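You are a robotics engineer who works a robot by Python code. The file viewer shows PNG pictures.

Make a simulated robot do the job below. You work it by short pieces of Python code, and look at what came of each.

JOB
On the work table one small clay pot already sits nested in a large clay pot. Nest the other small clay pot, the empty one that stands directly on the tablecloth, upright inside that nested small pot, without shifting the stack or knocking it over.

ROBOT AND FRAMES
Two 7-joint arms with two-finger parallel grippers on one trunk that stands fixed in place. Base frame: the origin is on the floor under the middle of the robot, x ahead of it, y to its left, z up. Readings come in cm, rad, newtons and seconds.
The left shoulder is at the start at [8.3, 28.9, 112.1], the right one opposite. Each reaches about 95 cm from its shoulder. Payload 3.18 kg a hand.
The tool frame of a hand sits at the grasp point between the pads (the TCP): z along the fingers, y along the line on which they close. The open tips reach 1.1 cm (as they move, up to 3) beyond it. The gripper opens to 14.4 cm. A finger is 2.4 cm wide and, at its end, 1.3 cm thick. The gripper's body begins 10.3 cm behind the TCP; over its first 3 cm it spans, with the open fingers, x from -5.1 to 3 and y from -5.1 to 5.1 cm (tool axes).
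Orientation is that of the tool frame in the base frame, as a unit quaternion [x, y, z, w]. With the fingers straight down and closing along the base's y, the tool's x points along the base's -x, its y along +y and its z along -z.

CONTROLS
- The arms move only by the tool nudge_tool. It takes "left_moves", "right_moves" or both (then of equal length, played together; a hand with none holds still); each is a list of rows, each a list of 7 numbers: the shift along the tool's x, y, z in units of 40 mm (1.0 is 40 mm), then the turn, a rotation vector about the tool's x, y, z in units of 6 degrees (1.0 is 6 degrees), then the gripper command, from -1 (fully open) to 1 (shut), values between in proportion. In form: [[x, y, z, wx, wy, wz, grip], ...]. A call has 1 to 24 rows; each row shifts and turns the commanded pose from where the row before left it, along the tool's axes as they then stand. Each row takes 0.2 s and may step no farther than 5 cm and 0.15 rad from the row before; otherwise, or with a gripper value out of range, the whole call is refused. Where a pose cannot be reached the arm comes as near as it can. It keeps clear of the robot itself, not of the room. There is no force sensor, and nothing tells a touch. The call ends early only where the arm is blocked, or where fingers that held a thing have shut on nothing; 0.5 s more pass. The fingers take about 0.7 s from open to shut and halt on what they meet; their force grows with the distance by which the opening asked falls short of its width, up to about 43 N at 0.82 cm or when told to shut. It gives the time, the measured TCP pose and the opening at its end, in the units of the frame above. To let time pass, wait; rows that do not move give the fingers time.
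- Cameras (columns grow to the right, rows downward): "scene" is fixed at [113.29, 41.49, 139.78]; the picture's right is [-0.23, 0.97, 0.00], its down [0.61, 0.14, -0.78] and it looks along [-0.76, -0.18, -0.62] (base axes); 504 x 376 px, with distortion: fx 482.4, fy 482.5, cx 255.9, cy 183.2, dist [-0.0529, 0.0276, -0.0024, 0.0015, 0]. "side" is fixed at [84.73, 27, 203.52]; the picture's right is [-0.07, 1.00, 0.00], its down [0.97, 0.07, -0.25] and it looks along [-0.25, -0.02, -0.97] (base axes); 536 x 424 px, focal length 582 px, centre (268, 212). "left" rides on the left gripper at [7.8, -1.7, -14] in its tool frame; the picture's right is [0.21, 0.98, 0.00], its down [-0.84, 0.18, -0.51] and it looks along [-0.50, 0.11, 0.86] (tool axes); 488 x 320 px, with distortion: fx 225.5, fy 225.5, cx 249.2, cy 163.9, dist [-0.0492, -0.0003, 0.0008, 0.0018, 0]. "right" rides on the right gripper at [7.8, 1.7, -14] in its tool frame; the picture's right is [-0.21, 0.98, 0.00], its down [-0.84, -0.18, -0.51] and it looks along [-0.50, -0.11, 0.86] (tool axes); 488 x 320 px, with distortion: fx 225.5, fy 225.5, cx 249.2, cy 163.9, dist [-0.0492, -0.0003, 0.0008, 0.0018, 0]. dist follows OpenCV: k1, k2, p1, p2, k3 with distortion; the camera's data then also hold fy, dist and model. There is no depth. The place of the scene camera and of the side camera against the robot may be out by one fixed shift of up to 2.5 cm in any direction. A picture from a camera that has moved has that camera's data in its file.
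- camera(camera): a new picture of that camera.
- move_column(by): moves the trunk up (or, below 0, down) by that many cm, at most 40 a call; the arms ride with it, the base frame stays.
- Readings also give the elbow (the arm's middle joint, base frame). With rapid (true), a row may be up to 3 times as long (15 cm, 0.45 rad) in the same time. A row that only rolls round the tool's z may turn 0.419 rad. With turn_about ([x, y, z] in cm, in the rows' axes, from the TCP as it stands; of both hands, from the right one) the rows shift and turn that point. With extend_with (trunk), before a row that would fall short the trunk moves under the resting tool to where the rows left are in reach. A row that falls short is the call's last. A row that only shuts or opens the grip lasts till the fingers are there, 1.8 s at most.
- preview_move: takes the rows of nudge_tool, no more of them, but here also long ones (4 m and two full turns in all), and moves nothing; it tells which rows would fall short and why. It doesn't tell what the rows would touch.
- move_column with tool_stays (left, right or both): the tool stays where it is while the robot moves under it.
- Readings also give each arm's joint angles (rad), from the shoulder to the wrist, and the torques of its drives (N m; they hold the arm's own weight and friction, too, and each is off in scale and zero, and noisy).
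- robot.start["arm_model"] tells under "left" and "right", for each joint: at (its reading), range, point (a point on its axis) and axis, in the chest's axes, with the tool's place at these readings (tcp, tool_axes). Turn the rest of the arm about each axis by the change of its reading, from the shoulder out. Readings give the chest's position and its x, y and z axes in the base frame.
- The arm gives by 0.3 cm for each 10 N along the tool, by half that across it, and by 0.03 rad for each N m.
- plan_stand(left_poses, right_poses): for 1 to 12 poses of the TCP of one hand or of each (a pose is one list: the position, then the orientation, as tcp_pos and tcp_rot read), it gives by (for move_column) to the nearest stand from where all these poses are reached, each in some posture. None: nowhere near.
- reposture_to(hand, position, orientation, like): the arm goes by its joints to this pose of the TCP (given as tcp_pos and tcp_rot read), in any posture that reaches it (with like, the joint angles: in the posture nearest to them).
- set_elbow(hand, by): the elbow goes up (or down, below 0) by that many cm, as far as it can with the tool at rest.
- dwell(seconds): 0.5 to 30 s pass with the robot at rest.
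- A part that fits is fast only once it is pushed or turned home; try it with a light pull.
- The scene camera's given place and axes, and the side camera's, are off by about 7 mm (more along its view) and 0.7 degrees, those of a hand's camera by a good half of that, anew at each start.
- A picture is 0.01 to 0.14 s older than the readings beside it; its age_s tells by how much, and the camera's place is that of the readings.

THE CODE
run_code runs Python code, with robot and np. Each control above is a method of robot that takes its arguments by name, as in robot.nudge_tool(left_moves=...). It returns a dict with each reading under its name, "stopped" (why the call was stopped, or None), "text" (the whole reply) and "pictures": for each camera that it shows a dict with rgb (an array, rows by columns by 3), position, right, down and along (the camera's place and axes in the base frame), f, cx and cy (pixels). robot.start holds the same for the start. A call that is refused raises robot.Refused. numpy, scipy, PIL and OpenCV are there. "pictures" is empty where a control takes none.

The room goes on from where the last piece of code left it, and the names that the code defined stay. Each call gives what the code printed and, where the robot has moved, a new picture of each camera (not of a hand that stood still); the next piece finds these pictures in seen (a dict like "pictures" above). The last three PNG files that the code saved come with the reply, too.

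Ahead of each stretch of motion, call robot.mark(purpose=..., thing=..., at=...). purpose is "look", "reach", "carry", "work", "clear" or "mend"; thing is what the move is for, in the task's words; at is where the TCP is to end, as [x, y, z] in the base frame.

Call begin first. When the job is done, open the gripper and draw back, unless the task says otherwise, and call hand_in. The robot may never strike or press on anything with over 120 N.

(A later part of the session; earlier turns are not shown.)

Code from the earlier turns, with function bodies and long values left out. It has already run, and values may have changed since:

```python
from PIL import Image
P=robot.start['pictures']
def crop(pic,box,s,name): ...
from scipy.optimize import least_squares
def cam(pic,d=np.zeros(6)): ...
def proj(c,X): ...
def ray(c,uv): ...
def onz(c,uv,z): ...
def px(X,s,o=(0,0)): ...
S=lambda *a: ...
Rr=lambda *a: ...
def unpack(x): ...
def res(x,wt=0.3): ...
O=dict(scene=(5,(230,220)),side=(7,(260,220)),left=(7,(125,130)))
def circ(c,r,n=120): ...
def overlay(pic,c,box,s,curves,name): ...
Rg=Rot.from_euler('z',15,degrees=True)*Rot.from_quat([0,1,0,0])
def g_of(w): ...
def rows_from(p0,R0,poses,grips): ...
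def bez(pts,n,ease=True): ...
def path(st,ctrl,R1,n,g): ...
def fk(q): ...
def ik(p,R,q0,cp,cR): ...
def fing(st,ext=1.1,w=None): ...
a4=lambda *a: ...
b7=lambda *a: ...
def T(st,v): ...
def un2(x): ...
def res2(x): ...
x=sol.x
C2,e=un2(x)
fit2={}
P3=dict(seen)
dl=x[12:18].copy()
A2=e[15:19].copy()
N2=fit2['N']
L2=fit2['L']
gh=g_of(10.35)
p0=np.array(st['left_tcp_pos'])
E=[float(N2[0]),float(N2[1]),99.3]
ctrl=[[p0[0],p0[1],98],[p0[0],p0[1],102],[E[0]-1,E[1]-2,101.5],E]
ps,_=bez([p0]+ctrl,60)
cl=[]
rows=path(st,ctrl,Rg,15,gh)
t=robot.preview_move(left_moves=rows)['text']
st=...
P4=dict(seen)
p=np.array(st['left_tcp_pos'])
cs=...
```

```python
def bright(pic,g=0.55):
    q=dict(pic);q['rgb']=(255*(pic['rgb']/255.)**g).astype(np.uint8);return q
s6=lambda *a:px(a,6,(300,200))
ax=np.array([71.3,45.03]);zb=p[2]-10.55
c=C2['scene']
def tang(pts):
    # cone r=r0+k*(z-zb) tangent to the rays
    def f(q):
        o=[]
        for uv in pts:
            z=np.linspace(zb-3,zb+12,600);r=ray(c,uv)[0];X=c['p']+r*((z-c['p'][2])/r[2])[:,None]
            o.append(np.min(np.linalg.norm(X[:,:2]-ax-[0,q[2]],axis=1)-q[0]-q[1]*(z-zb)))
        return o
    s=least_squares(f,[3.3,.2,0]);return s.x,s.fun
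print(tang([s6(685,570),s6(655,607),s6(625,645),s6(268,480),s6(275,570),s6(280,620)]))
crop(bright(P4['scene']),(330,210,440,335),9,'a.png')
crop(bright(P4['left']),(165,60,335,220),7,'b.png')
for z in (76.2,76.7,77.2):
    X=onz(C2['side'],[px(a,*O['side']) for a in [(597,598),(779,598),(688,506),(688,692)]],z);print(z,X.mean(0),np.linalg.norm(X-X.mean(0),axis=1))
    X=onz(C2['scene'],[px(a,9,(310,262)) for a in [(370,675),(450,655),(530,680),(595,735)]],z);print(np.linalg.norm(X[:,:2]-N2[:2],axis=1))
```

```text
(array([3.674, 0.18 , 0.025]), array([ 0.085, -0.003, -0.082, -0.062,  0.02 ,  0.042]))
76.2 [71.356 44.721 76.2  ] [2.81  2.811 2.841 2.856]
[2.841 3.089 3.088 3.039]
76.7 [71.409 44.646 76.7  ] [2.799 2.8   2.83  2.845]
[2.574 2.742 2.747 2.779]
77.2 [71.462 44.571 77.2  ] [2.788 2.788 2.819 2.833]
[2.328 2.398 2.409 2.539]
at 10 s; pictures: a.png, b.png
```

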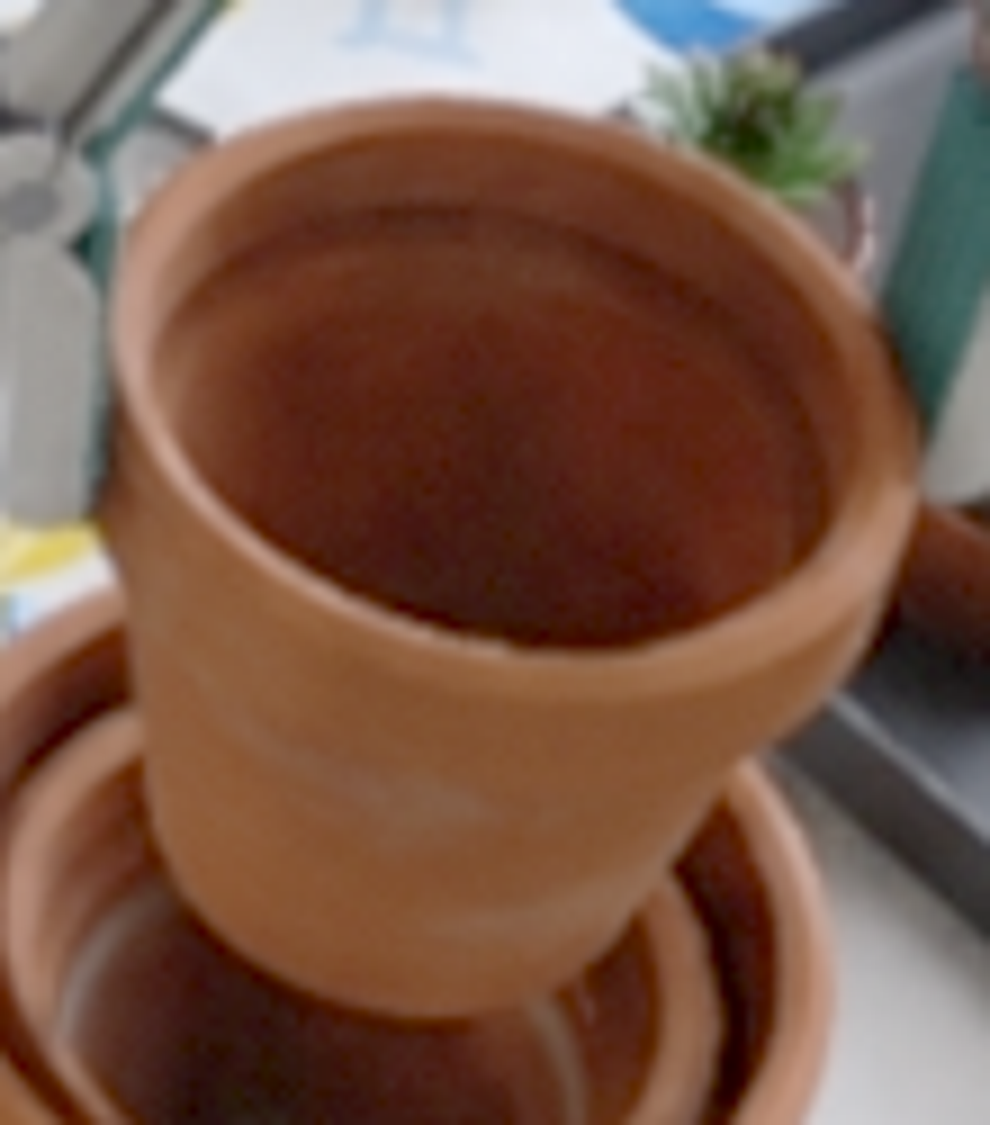

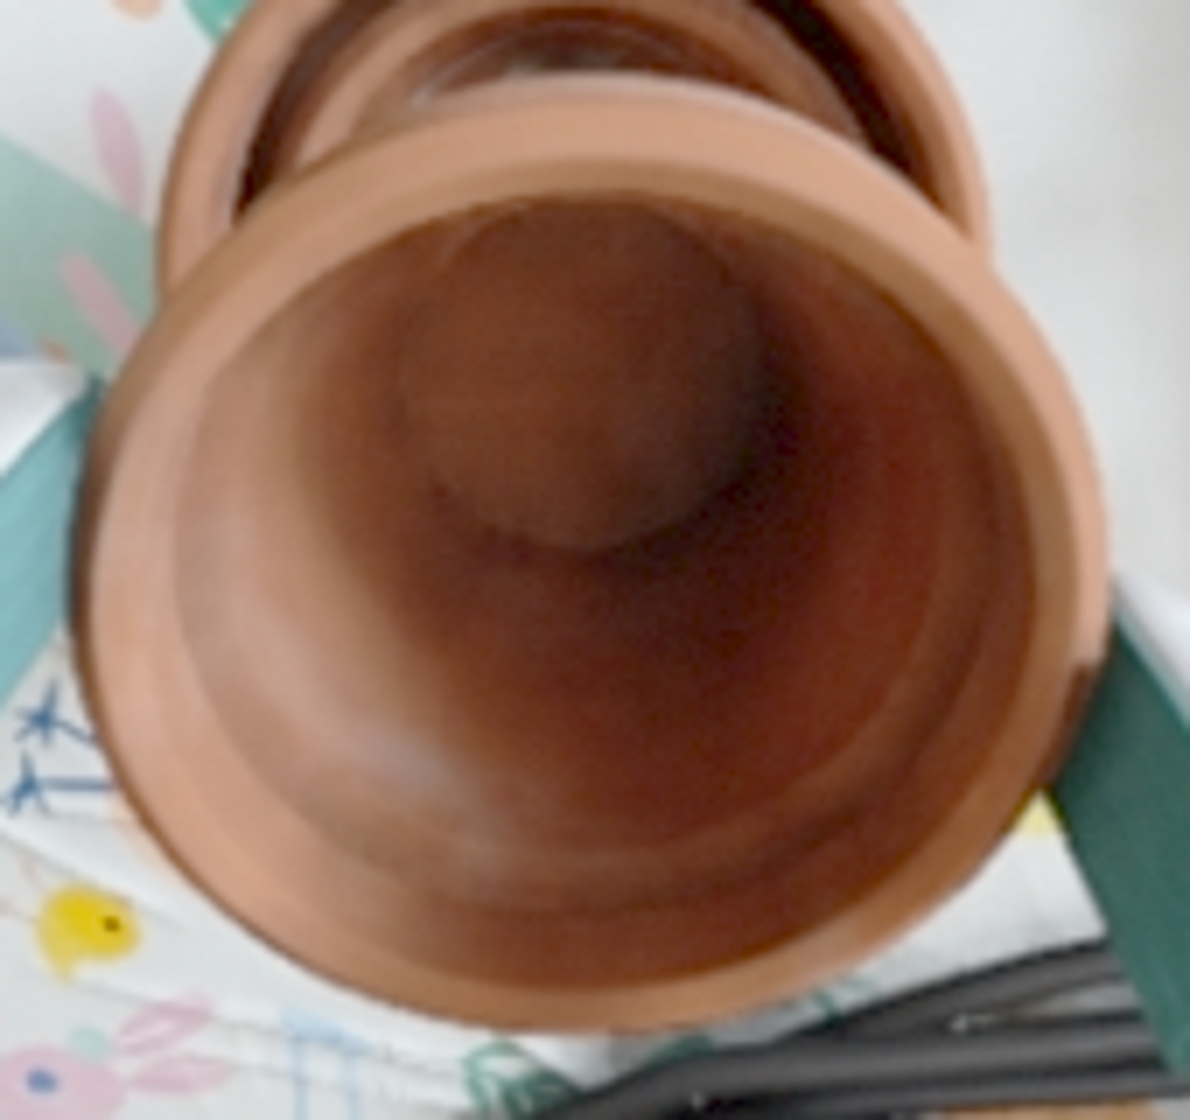

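```python
s9=lambda *a:px(a,9,(330,210))
pts=[s9(*a) for a in [(720,795),(675,865),(640,915),(600,962),(128,610),(140,700),(148,790),(170,850),(450,1020),(300,968),(220,905),(540,1003)]]
def f(q):
    o=[]
    for uv in pts:
        z=np.linspace(zb+q[3],zb+7.5,300);r=ray(c,uv)[0];X=c['p']+r*((z-c['p'][2])/r[2])[:,None]
        o.append(np.min(np.linalg.norm(X[:,:2]-ax-[0,q[2]],axis=1)-q[0]-q[1]*(z-zb)))
    return o
s=least_squares(f,[3.3,.2,0,0]);print(s.x,s.fun)
cl4=cam(P4['left'],dl);l7=lambda *a:px(a,7,(165,60))
for nm,pp,zs in [('floor',[(402,380),(765,370),(585,548),(585,198)],(zb+0.5,zb+1)),('inner lip',[(175,560),(1033,580),(600,190),(600,988)],(zb+9,zb+9.5)),('outer',[(72,570),(1110,560),(600,70),(600,1035)],(zb+9,zb+9.5))]:
    for z in zs:
        X=onz(cl4,[l7(*a) for a in pp],z)
        s=least_squares(lambda q:np.linalg.norm(X[:,:2]-q[:2],axis=1)-q[2],[71,45,4]);print(nm,round(z-zb,2),s.x,s.fun)
l6=lambda *a:px(a,6,(150,20))
X=onz(cl4,[l6(*a) for a in [(222,470),(250,330),(345,200),(470,128),(590,112),(720,140),(835,220),(915,335),(943,450)]],86.2)
s=least_squares(lambda q:np.linalg.norm(X[:,:2]-q[:2],axis=1)-q[2],[71,45,4]);print('L',s.x,s.fun)
```

```text
[3.593 0.183 0.033 0.638] [-0.046 -0.024 -0.04  -0.022  0.036  0.024  0.07  -0.     0.163 -0.106 -0.161  0.106]
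floor 0.5 [71.858 45.015  2.849] [ 0.005  0.005 -0.005 -0.005]
floor 1.0 [71.706 44.944  2.79 ] [ 0.005  0.005 -0.005 -0.005]
inner lip 9.0 [71.894 45.364  4.847] [-0.088 -0.086  0.105  0.07 ]
inner lip 9.5 [71.658 45.242  4.691] [-0.085 -0.084  0.101  0.068]
outer 9.0 [71.822 45.171  5.791] [-0.083 -0.086  0.097  0.072]
outer 9.5 [71.589 45.055  5.605] [-0.08  -0.084  0.094  0.07 ]
L [71.772 44.745  7.182] [-0.006 -0.004 -0.006  0.025  0.009  0.004 -0.043 -0.003  0.023]
at 10 s; pictures: none, as the robot has not moved
```

```python
E=[71.37,44.57,90.9]
robot.mark(purpose="carry",thing="empty small clay pot",at=E)
rows=path(st,[[E[0],E[1],97.5],E],Rg,8,gh)
st=robot.nudge_tool(left_moves=rows);print(st['text']);st5=st
```

```text
time_s: 12.6
left_tcp_pos: [71.32, 44.58, 90.95]
left_tcp_rot: [-0.128, 0.992, -0.001, -0.001]
left_width: 10.92
left_joint angles: [-0.524, 2.339, 1.045, 1.244, 2.588, -1.941, 1.232]
left_joint torques: [19.73, 8.51, 13.59, -2.07, -0.11, 0.33, 0.11]
left_elbow: [38.67, 53.0, 114.15]
right_tcp_pos: [41.82, 1.92, 98.58]
right_tcp_rot: [0.0, 1.0, -0.001, 0.0]
right_width: 14.36
right_joint angles: [2.616, 0.159, -1.435, 1.868, -1.628, 1.967, -2.028]
right_joint torques: [18.1, 5.77, 7.31, -2.83, -0.15, 0.21, 0.04]
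right_elbow: [45.42, -31.4, 120.73]
left joints allow a turn about the tool's z of: [4.887, -2.094]
trunk travel left (down, up): [-10.4, 26.6]
chest position: [13.05, 0.05, 102.38]
chest axes: [[0.8795, -0.0001, -0.4759], [0.0, 1.0, -0.0003], [0.4759, 0.0002, 0.8795]]
at 13 s; pictures: scene, left, side
```

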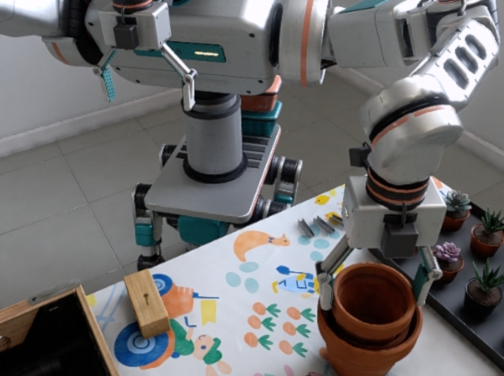

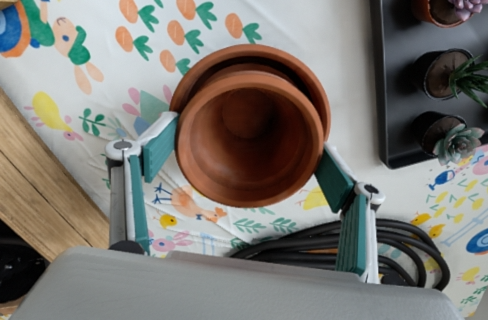

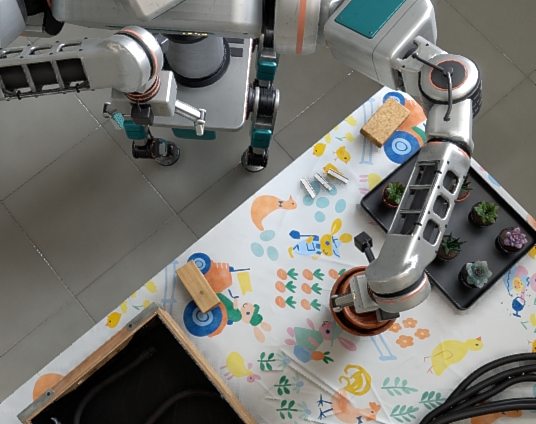

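```python
P5=dict(seen)
crop(bright(P5['scene']),(305,250,445,376),8,'a.png')
crop(bright(P5['left']),(160,35,340,220),6,'b.png')
def cmp(a,b,box,s,name):
    g=lambda q:np.array(Image.fromarray(bright(q)['rgb']).convert('L').crop(box).resize(((box[2]-box[0])*s,(box[3]-box[1])*s),Image.BICUBIC))
    Image.fromarray(np.dstack([g(a),g(b),g(b)])).save(name)
cmp(P4['left'],P5['left'],(140,35,360,220),5,'c.png')
```

```text
at 13 s; pictures: a.png, b.png, c.png
```

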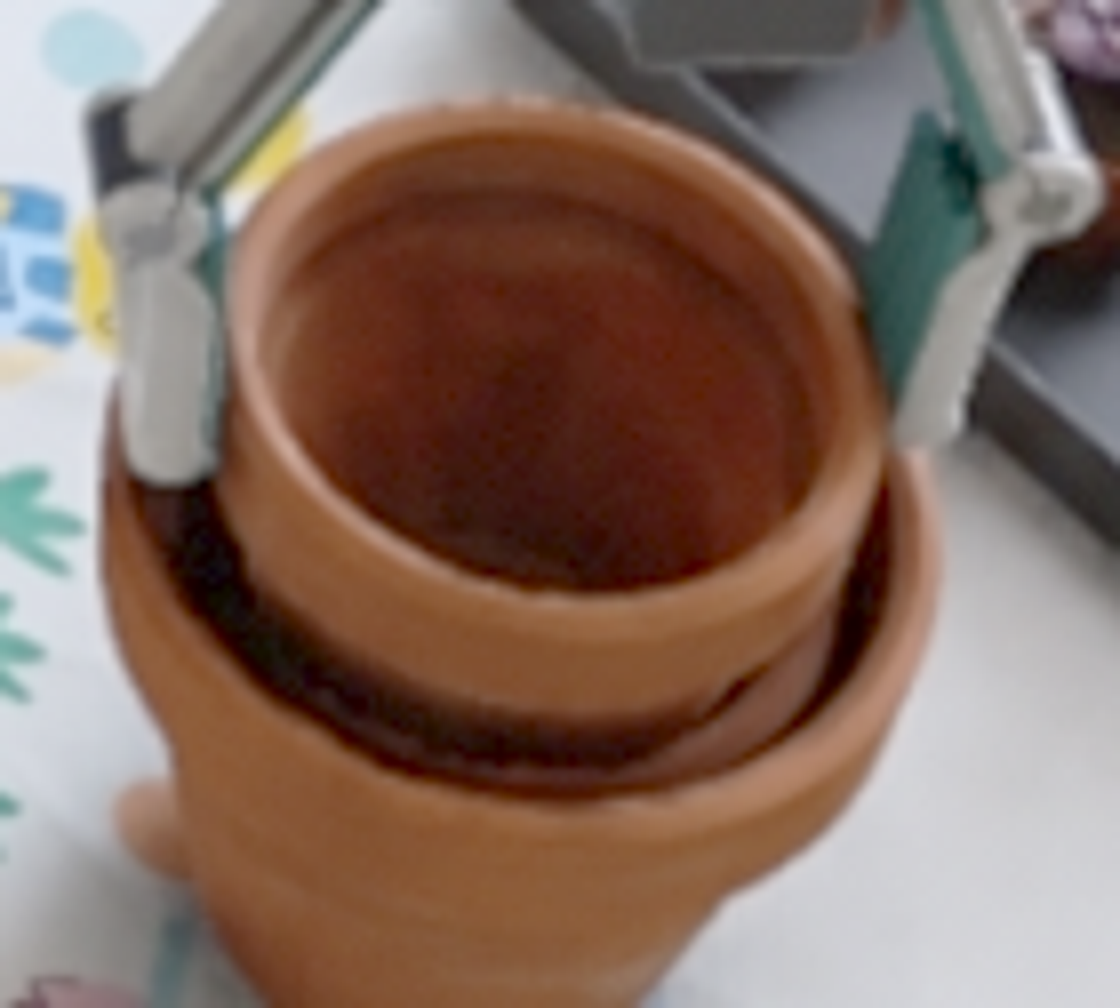

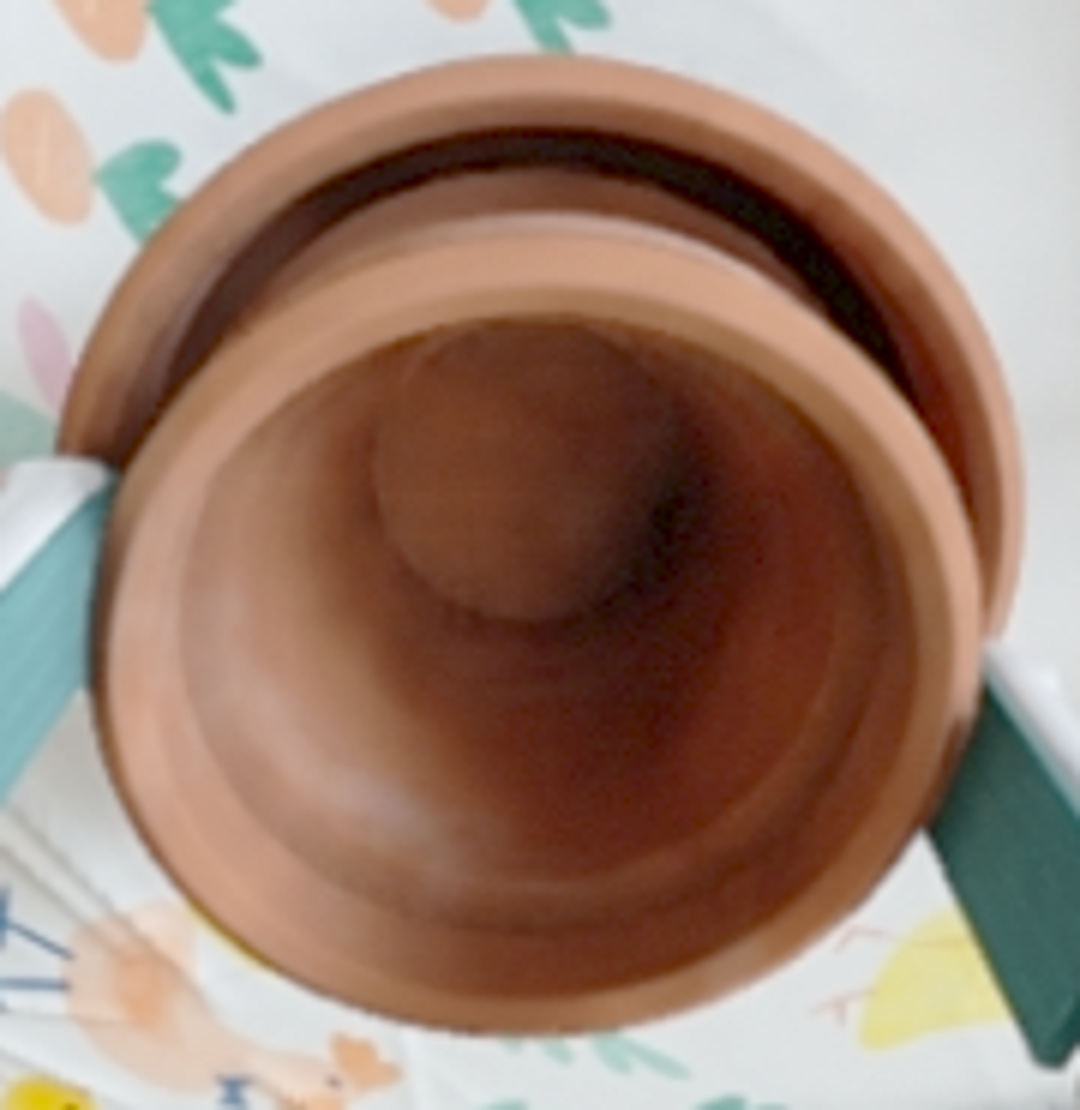

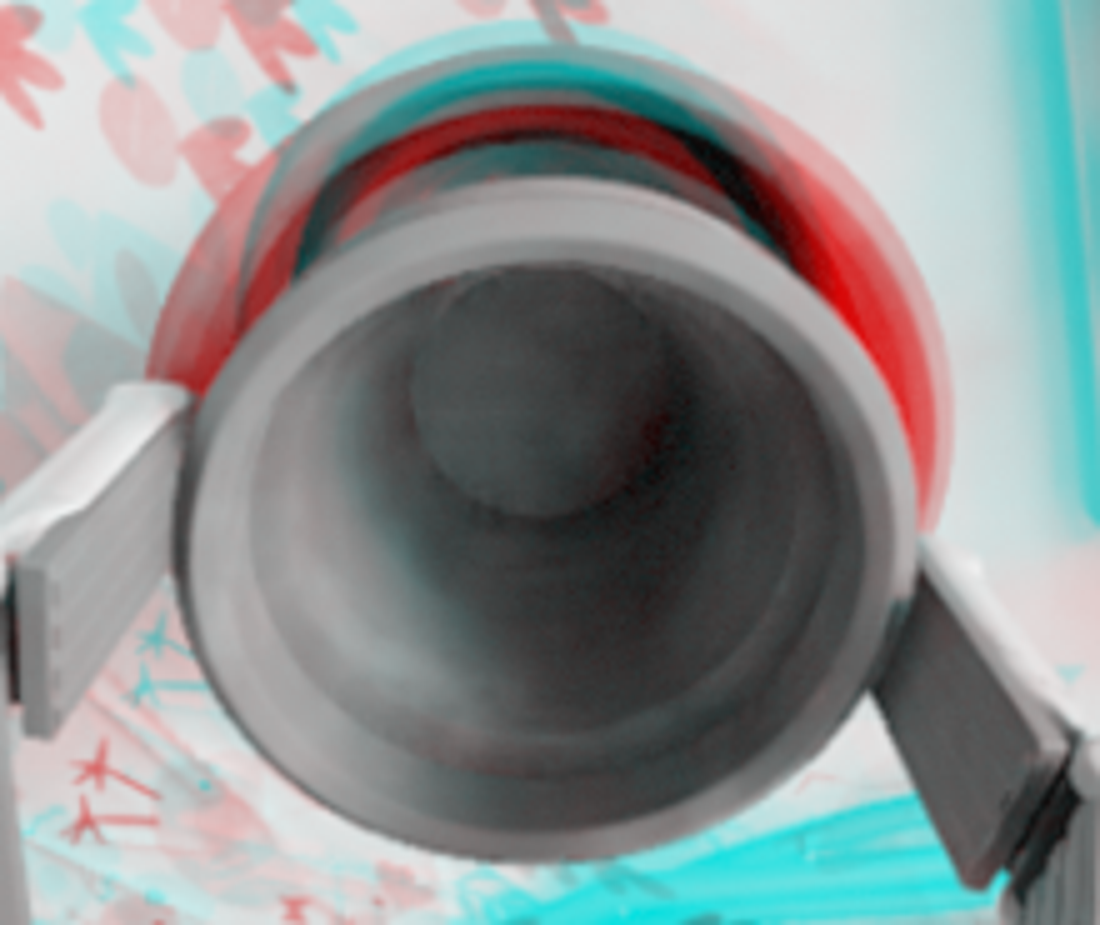

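```python
E=[71.37,44.57,90.2]
robot.mark(purpose="carry",thing="empty small clay pot",at=E)
st=robot.nudge_tool(left_moves=[[-0.01,0,0.10,0,0,0,gh],[0,0,0.075,0,0,0,gh]]);print(st['text']);st6=st
```

```text
time_s: 13.2
left_tcp_pos: [71.33, 44.63, 90.72]
left_tcp_rot: [-0.128, 0.992, 0.0, -0.002]
left_width: 10.92
left_joint angles: [-0.532, 2.339, 1.042, 1.244, 2.583, -1.932, 1.225]
left_joint torques: [17.66, 8.36, 12.13, -2.08, -0.34, 1.03, 0.06]
left_elbow: [38.74, 53.09, 114.14]
right_tcp_pos: [41.76, 1.9, 98.61]
right_tcp_rot: [0.0, 1.0, -0.001, 0.0]
right_width: 14.36
right_joint angles: [2.615, 0.159, -1.435, 1.868, -1.628, 1.965, -2.028]
right_joint torques: [17.71, 5.87, 6.91, -3.06, -0.19, 0.09, 0.04]
right_elbow: [45.42, -31.4, 120.73]
left joints allow a turn about the tool's z of: [4.887, -2.094]
trunk travel left (down, up): [-10.4, 26.6]
chest position: [12.97, -0.09, 102.39]
chest axes: [[0.8803, 0.0, -0.4745], [0.0, 1.0, 0.0], [0.4745, 0.0, 0.8803]]
at 13 s; pictures: scene, left, side
```

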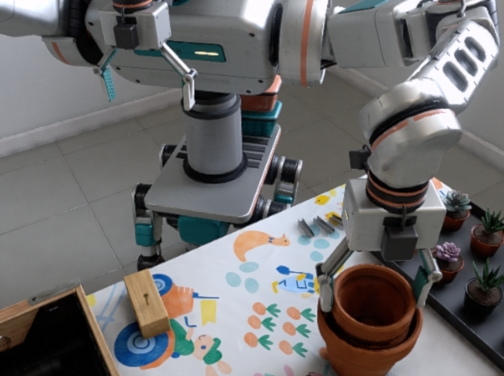

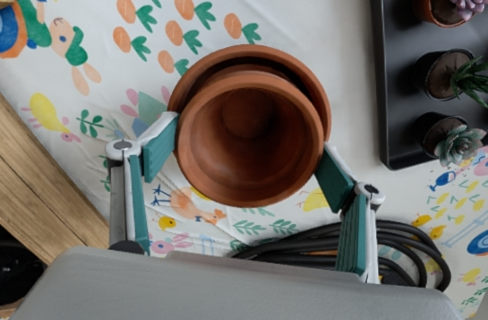

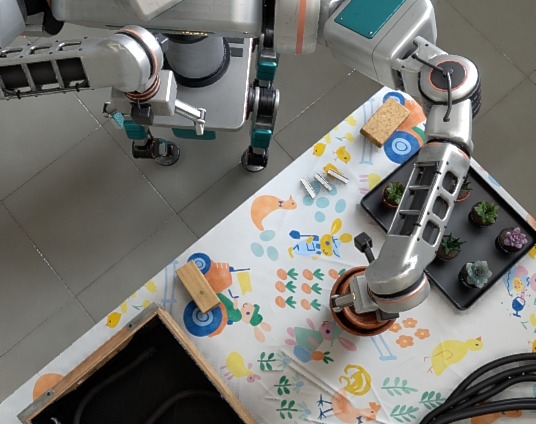

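```python
P6=dict(seen)
cmp(P5['left'],P6['left'],(140,35,360,220),5,'a.png')
cmp(P5['scene'],P6['scene'],(305,235,445,376),7,'b.png')
for s_ in (st5,st6):
    print(np.array(s_['chest axes']).T@fk(s_['left_joint angles'])[0][-1]+s_['chest position'])
pts_,_=fk(st6['left_joint angles']);q=np.array(st6['left_joint angles']);cR=np.array(st6['chest axes']).T
J=np.array([cR@(fk(q+1e-4*np.eye(7)[i])[0][-1]-pts_[-1])/1e-2 for i in range(7)])
print(J,np.linalg.lstsq(J,-(np.array(st6['left_joint torques'])-st5['left_joint torques']),rcond=None)[0])
```

```text
[71.383 44.598 91.077]
[71.352 44.497 90.647]
[[ 0.108 -0.     0.566]
 [ 0.135 -0.428  0.081]
 [ 0.134 -0.268  0.314]
 [-0.162 -0.269 -0.126]
 [-0.085 -0.236  0.   ]
 [ 0.123 -0.179 -0.001]
 [ 0.     0.    -0.   ]] [-3.211 -0.387  4.622]
at 13 s; pictures: a.png, b.png
```

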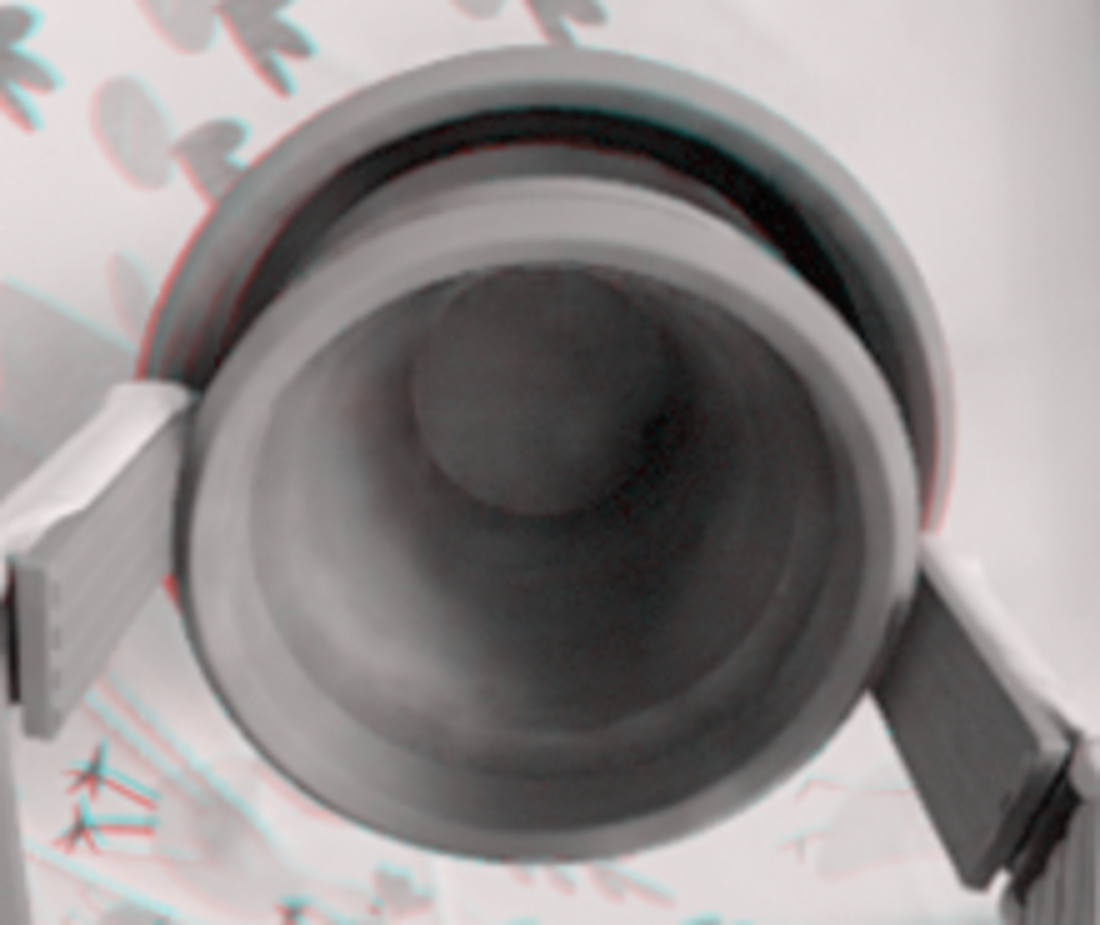

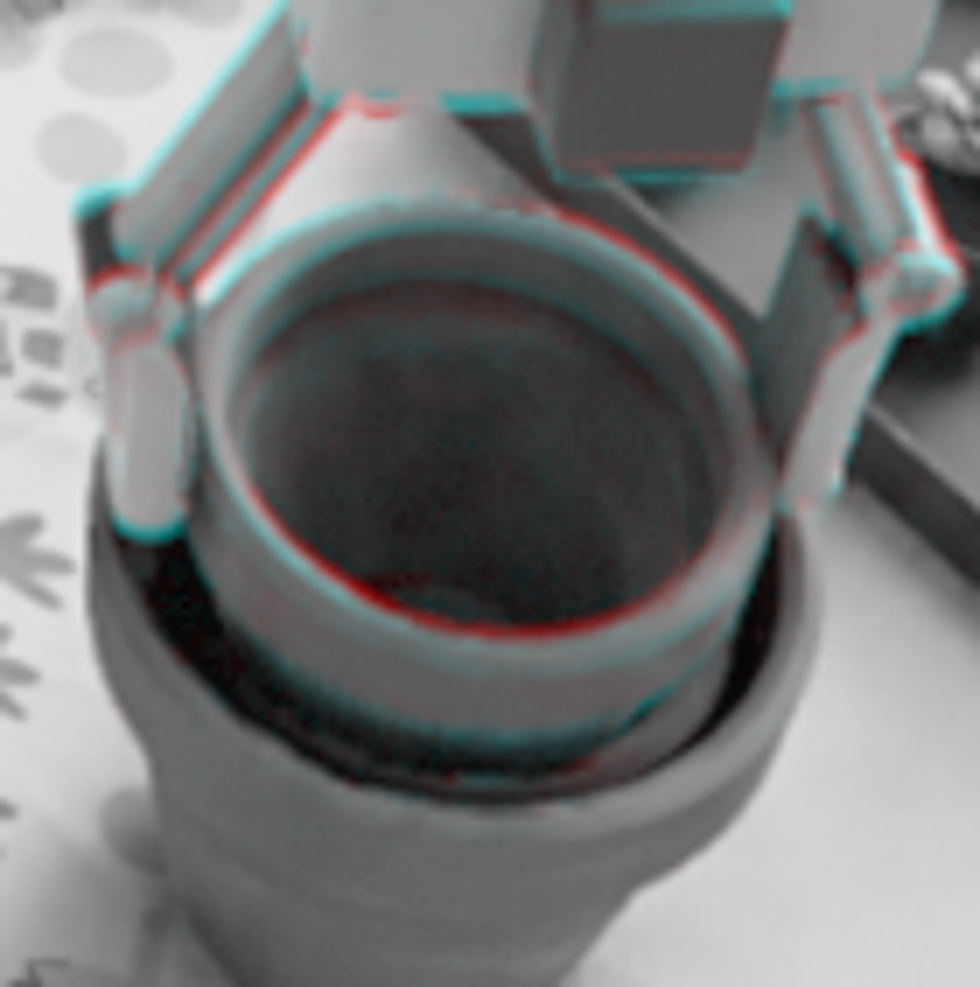

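```python
E=[60.0,44.0,103.0];p=np.array(st['left_tcp_pos'])
rows=[[0,0,0,0,0,0,g_of(11.6)],[0,0,0,0,0,0,g_of(13.4)]]+path(st,[[p[0],p[1],98],[p[0]-1,p[1],102],E],Rg,9,-1)
t=robot.preview_move(left_moves=rows)['text'];print(t)
if 'every row' in t:
    robot.mark(purpose="clear",thing="small clay pot, now nested",at=E)
    st=robot.nudge_tool(left_moves=rows);print(st['text'])
```

```text
every row is in reach
time_s: 16.9
left_tcp_pos: [59.87, 43.82, 102.63]
left_tcp_rot: [-0.131, 0.991, 0.001, 0.002]
left_width: 14.4
left_joint angles: [-0.145, 2.194, 0.962, 1.557, 2.855, -2.22, 1.548]
left_joint torques: [12.69, 12.34, 10.17, -2.2, -0.01, -0.16, 0.06]
left_elbow: [29.74, 56.69, 119.49]
right_tcp_pos: [41.78, 1.88, 98.57]
right_tcp_rot: [0.0, 1.0, -0.001, 0.0]
right_width: 14.4
right_joint angles: [2.608, 0.159, -1.438, 1.869, -1.63, 1.962, -2.026]
right_joint torques: [18.13, 5.99, 7.2, -2.93, -0.17, 0.16, 0.0]
right_elbow: [45.44, -31.63, 120.93]
left joints allow a turn about the tool's z of: [4.538, -1.571]
trunk travel left (down, up): [-10.4, 26.6]
chest position: [12.83, 0.03, 102.62]
chest axes: [[0.8829, 0.0001, -0.4696], [0.0, 1.0, 0.0], [0.4696, 0.0, 0.8829]]
at 17 s; pictures: scene, left, side
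```

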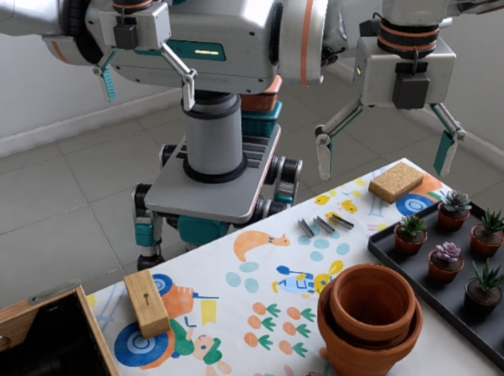

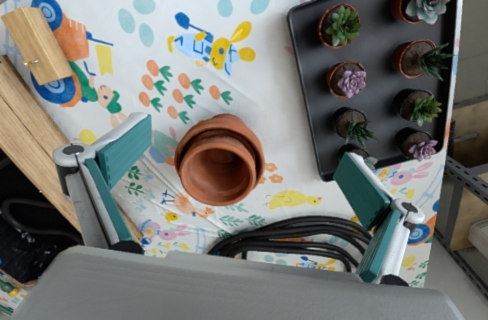

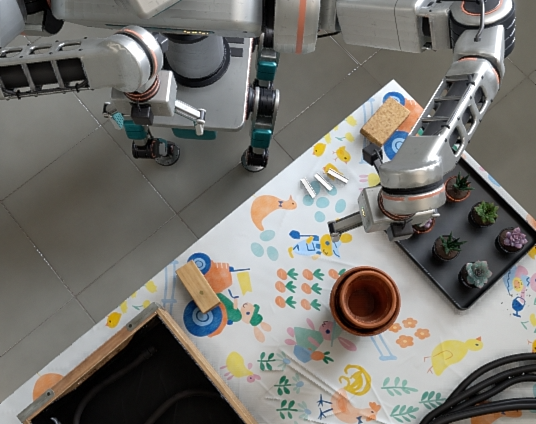

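```python
P7=dict(seen)
cmp(P['side'],P7['side'],(150,80,536,424),3,'a.png')
cmp(P6['scene'],P7['scene'],(305,235,445,376),7,'b.png')
overlay(P7['side'],C2['side'],(315,250,415,350),9,[circ([N2[0],N2[1],89.5],5.1),circ(L2[:3],L2[3])],'c.png')
```

```text
at 17 s; pictures: a.png, b.png, c.png
```

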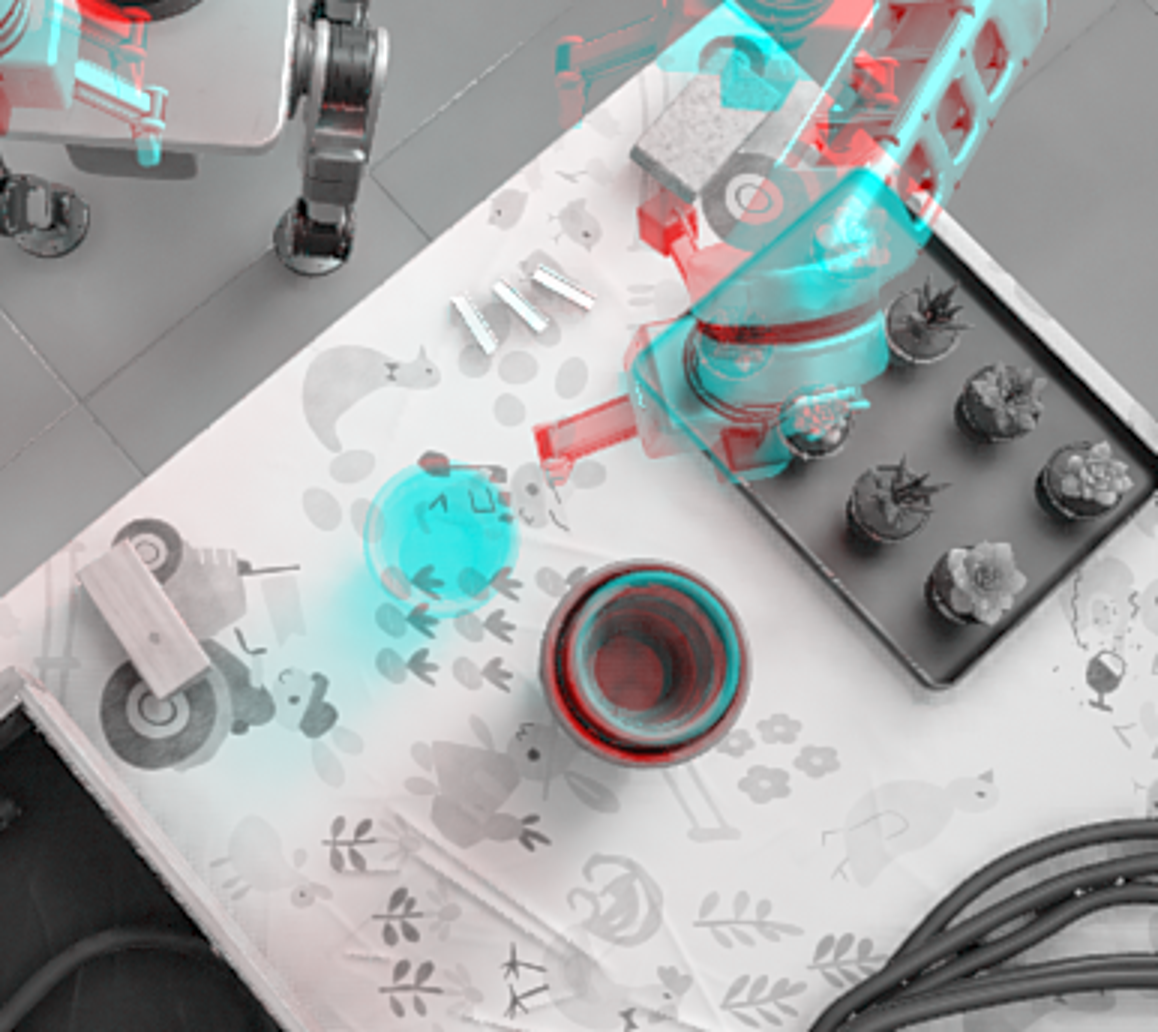

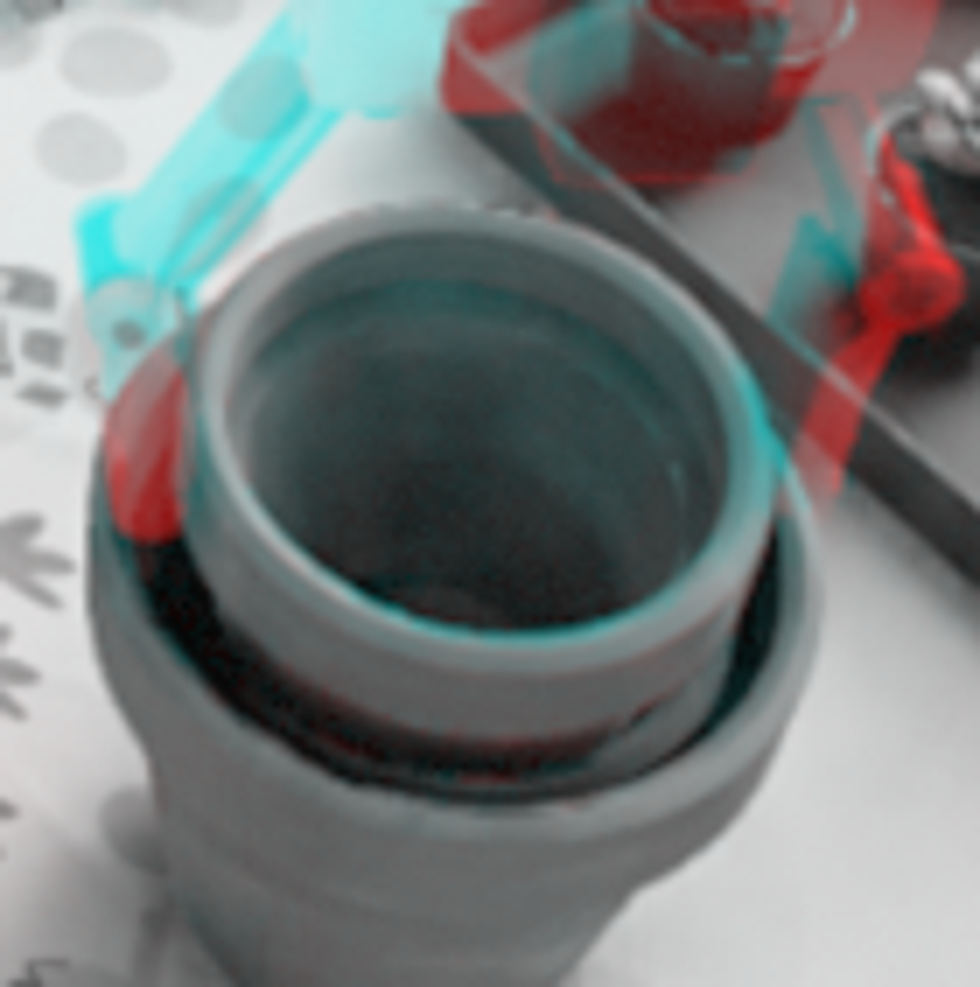

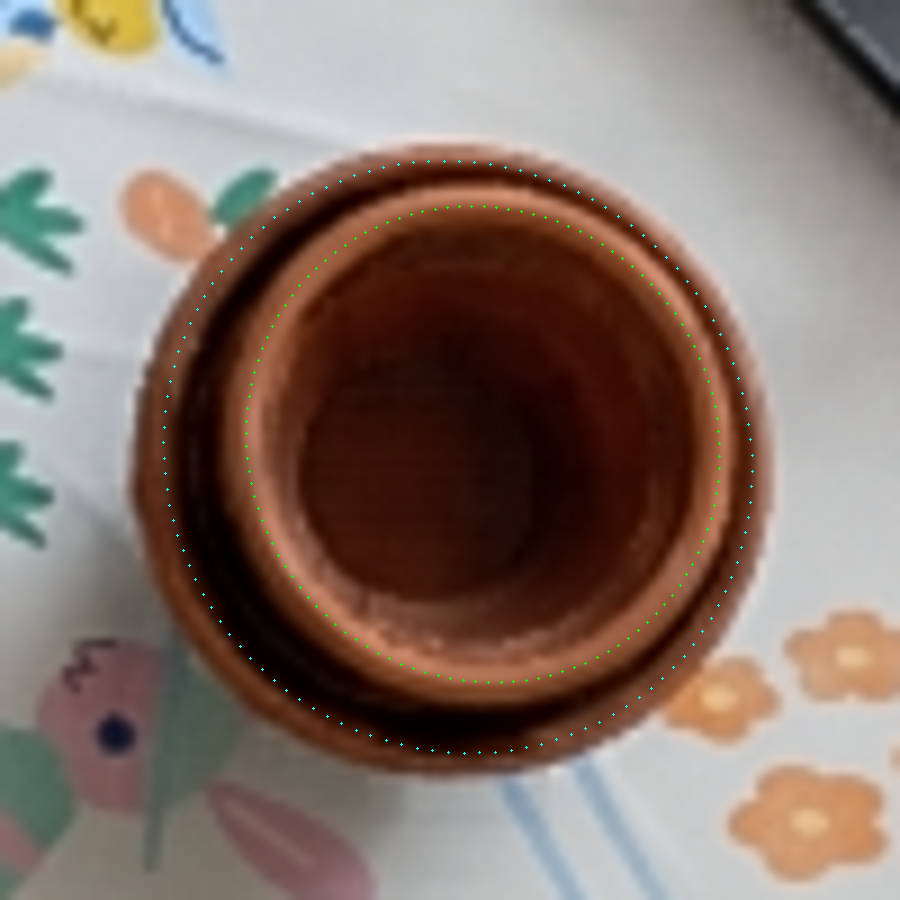

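Request:
hand_in()

```text
Handed in.
```

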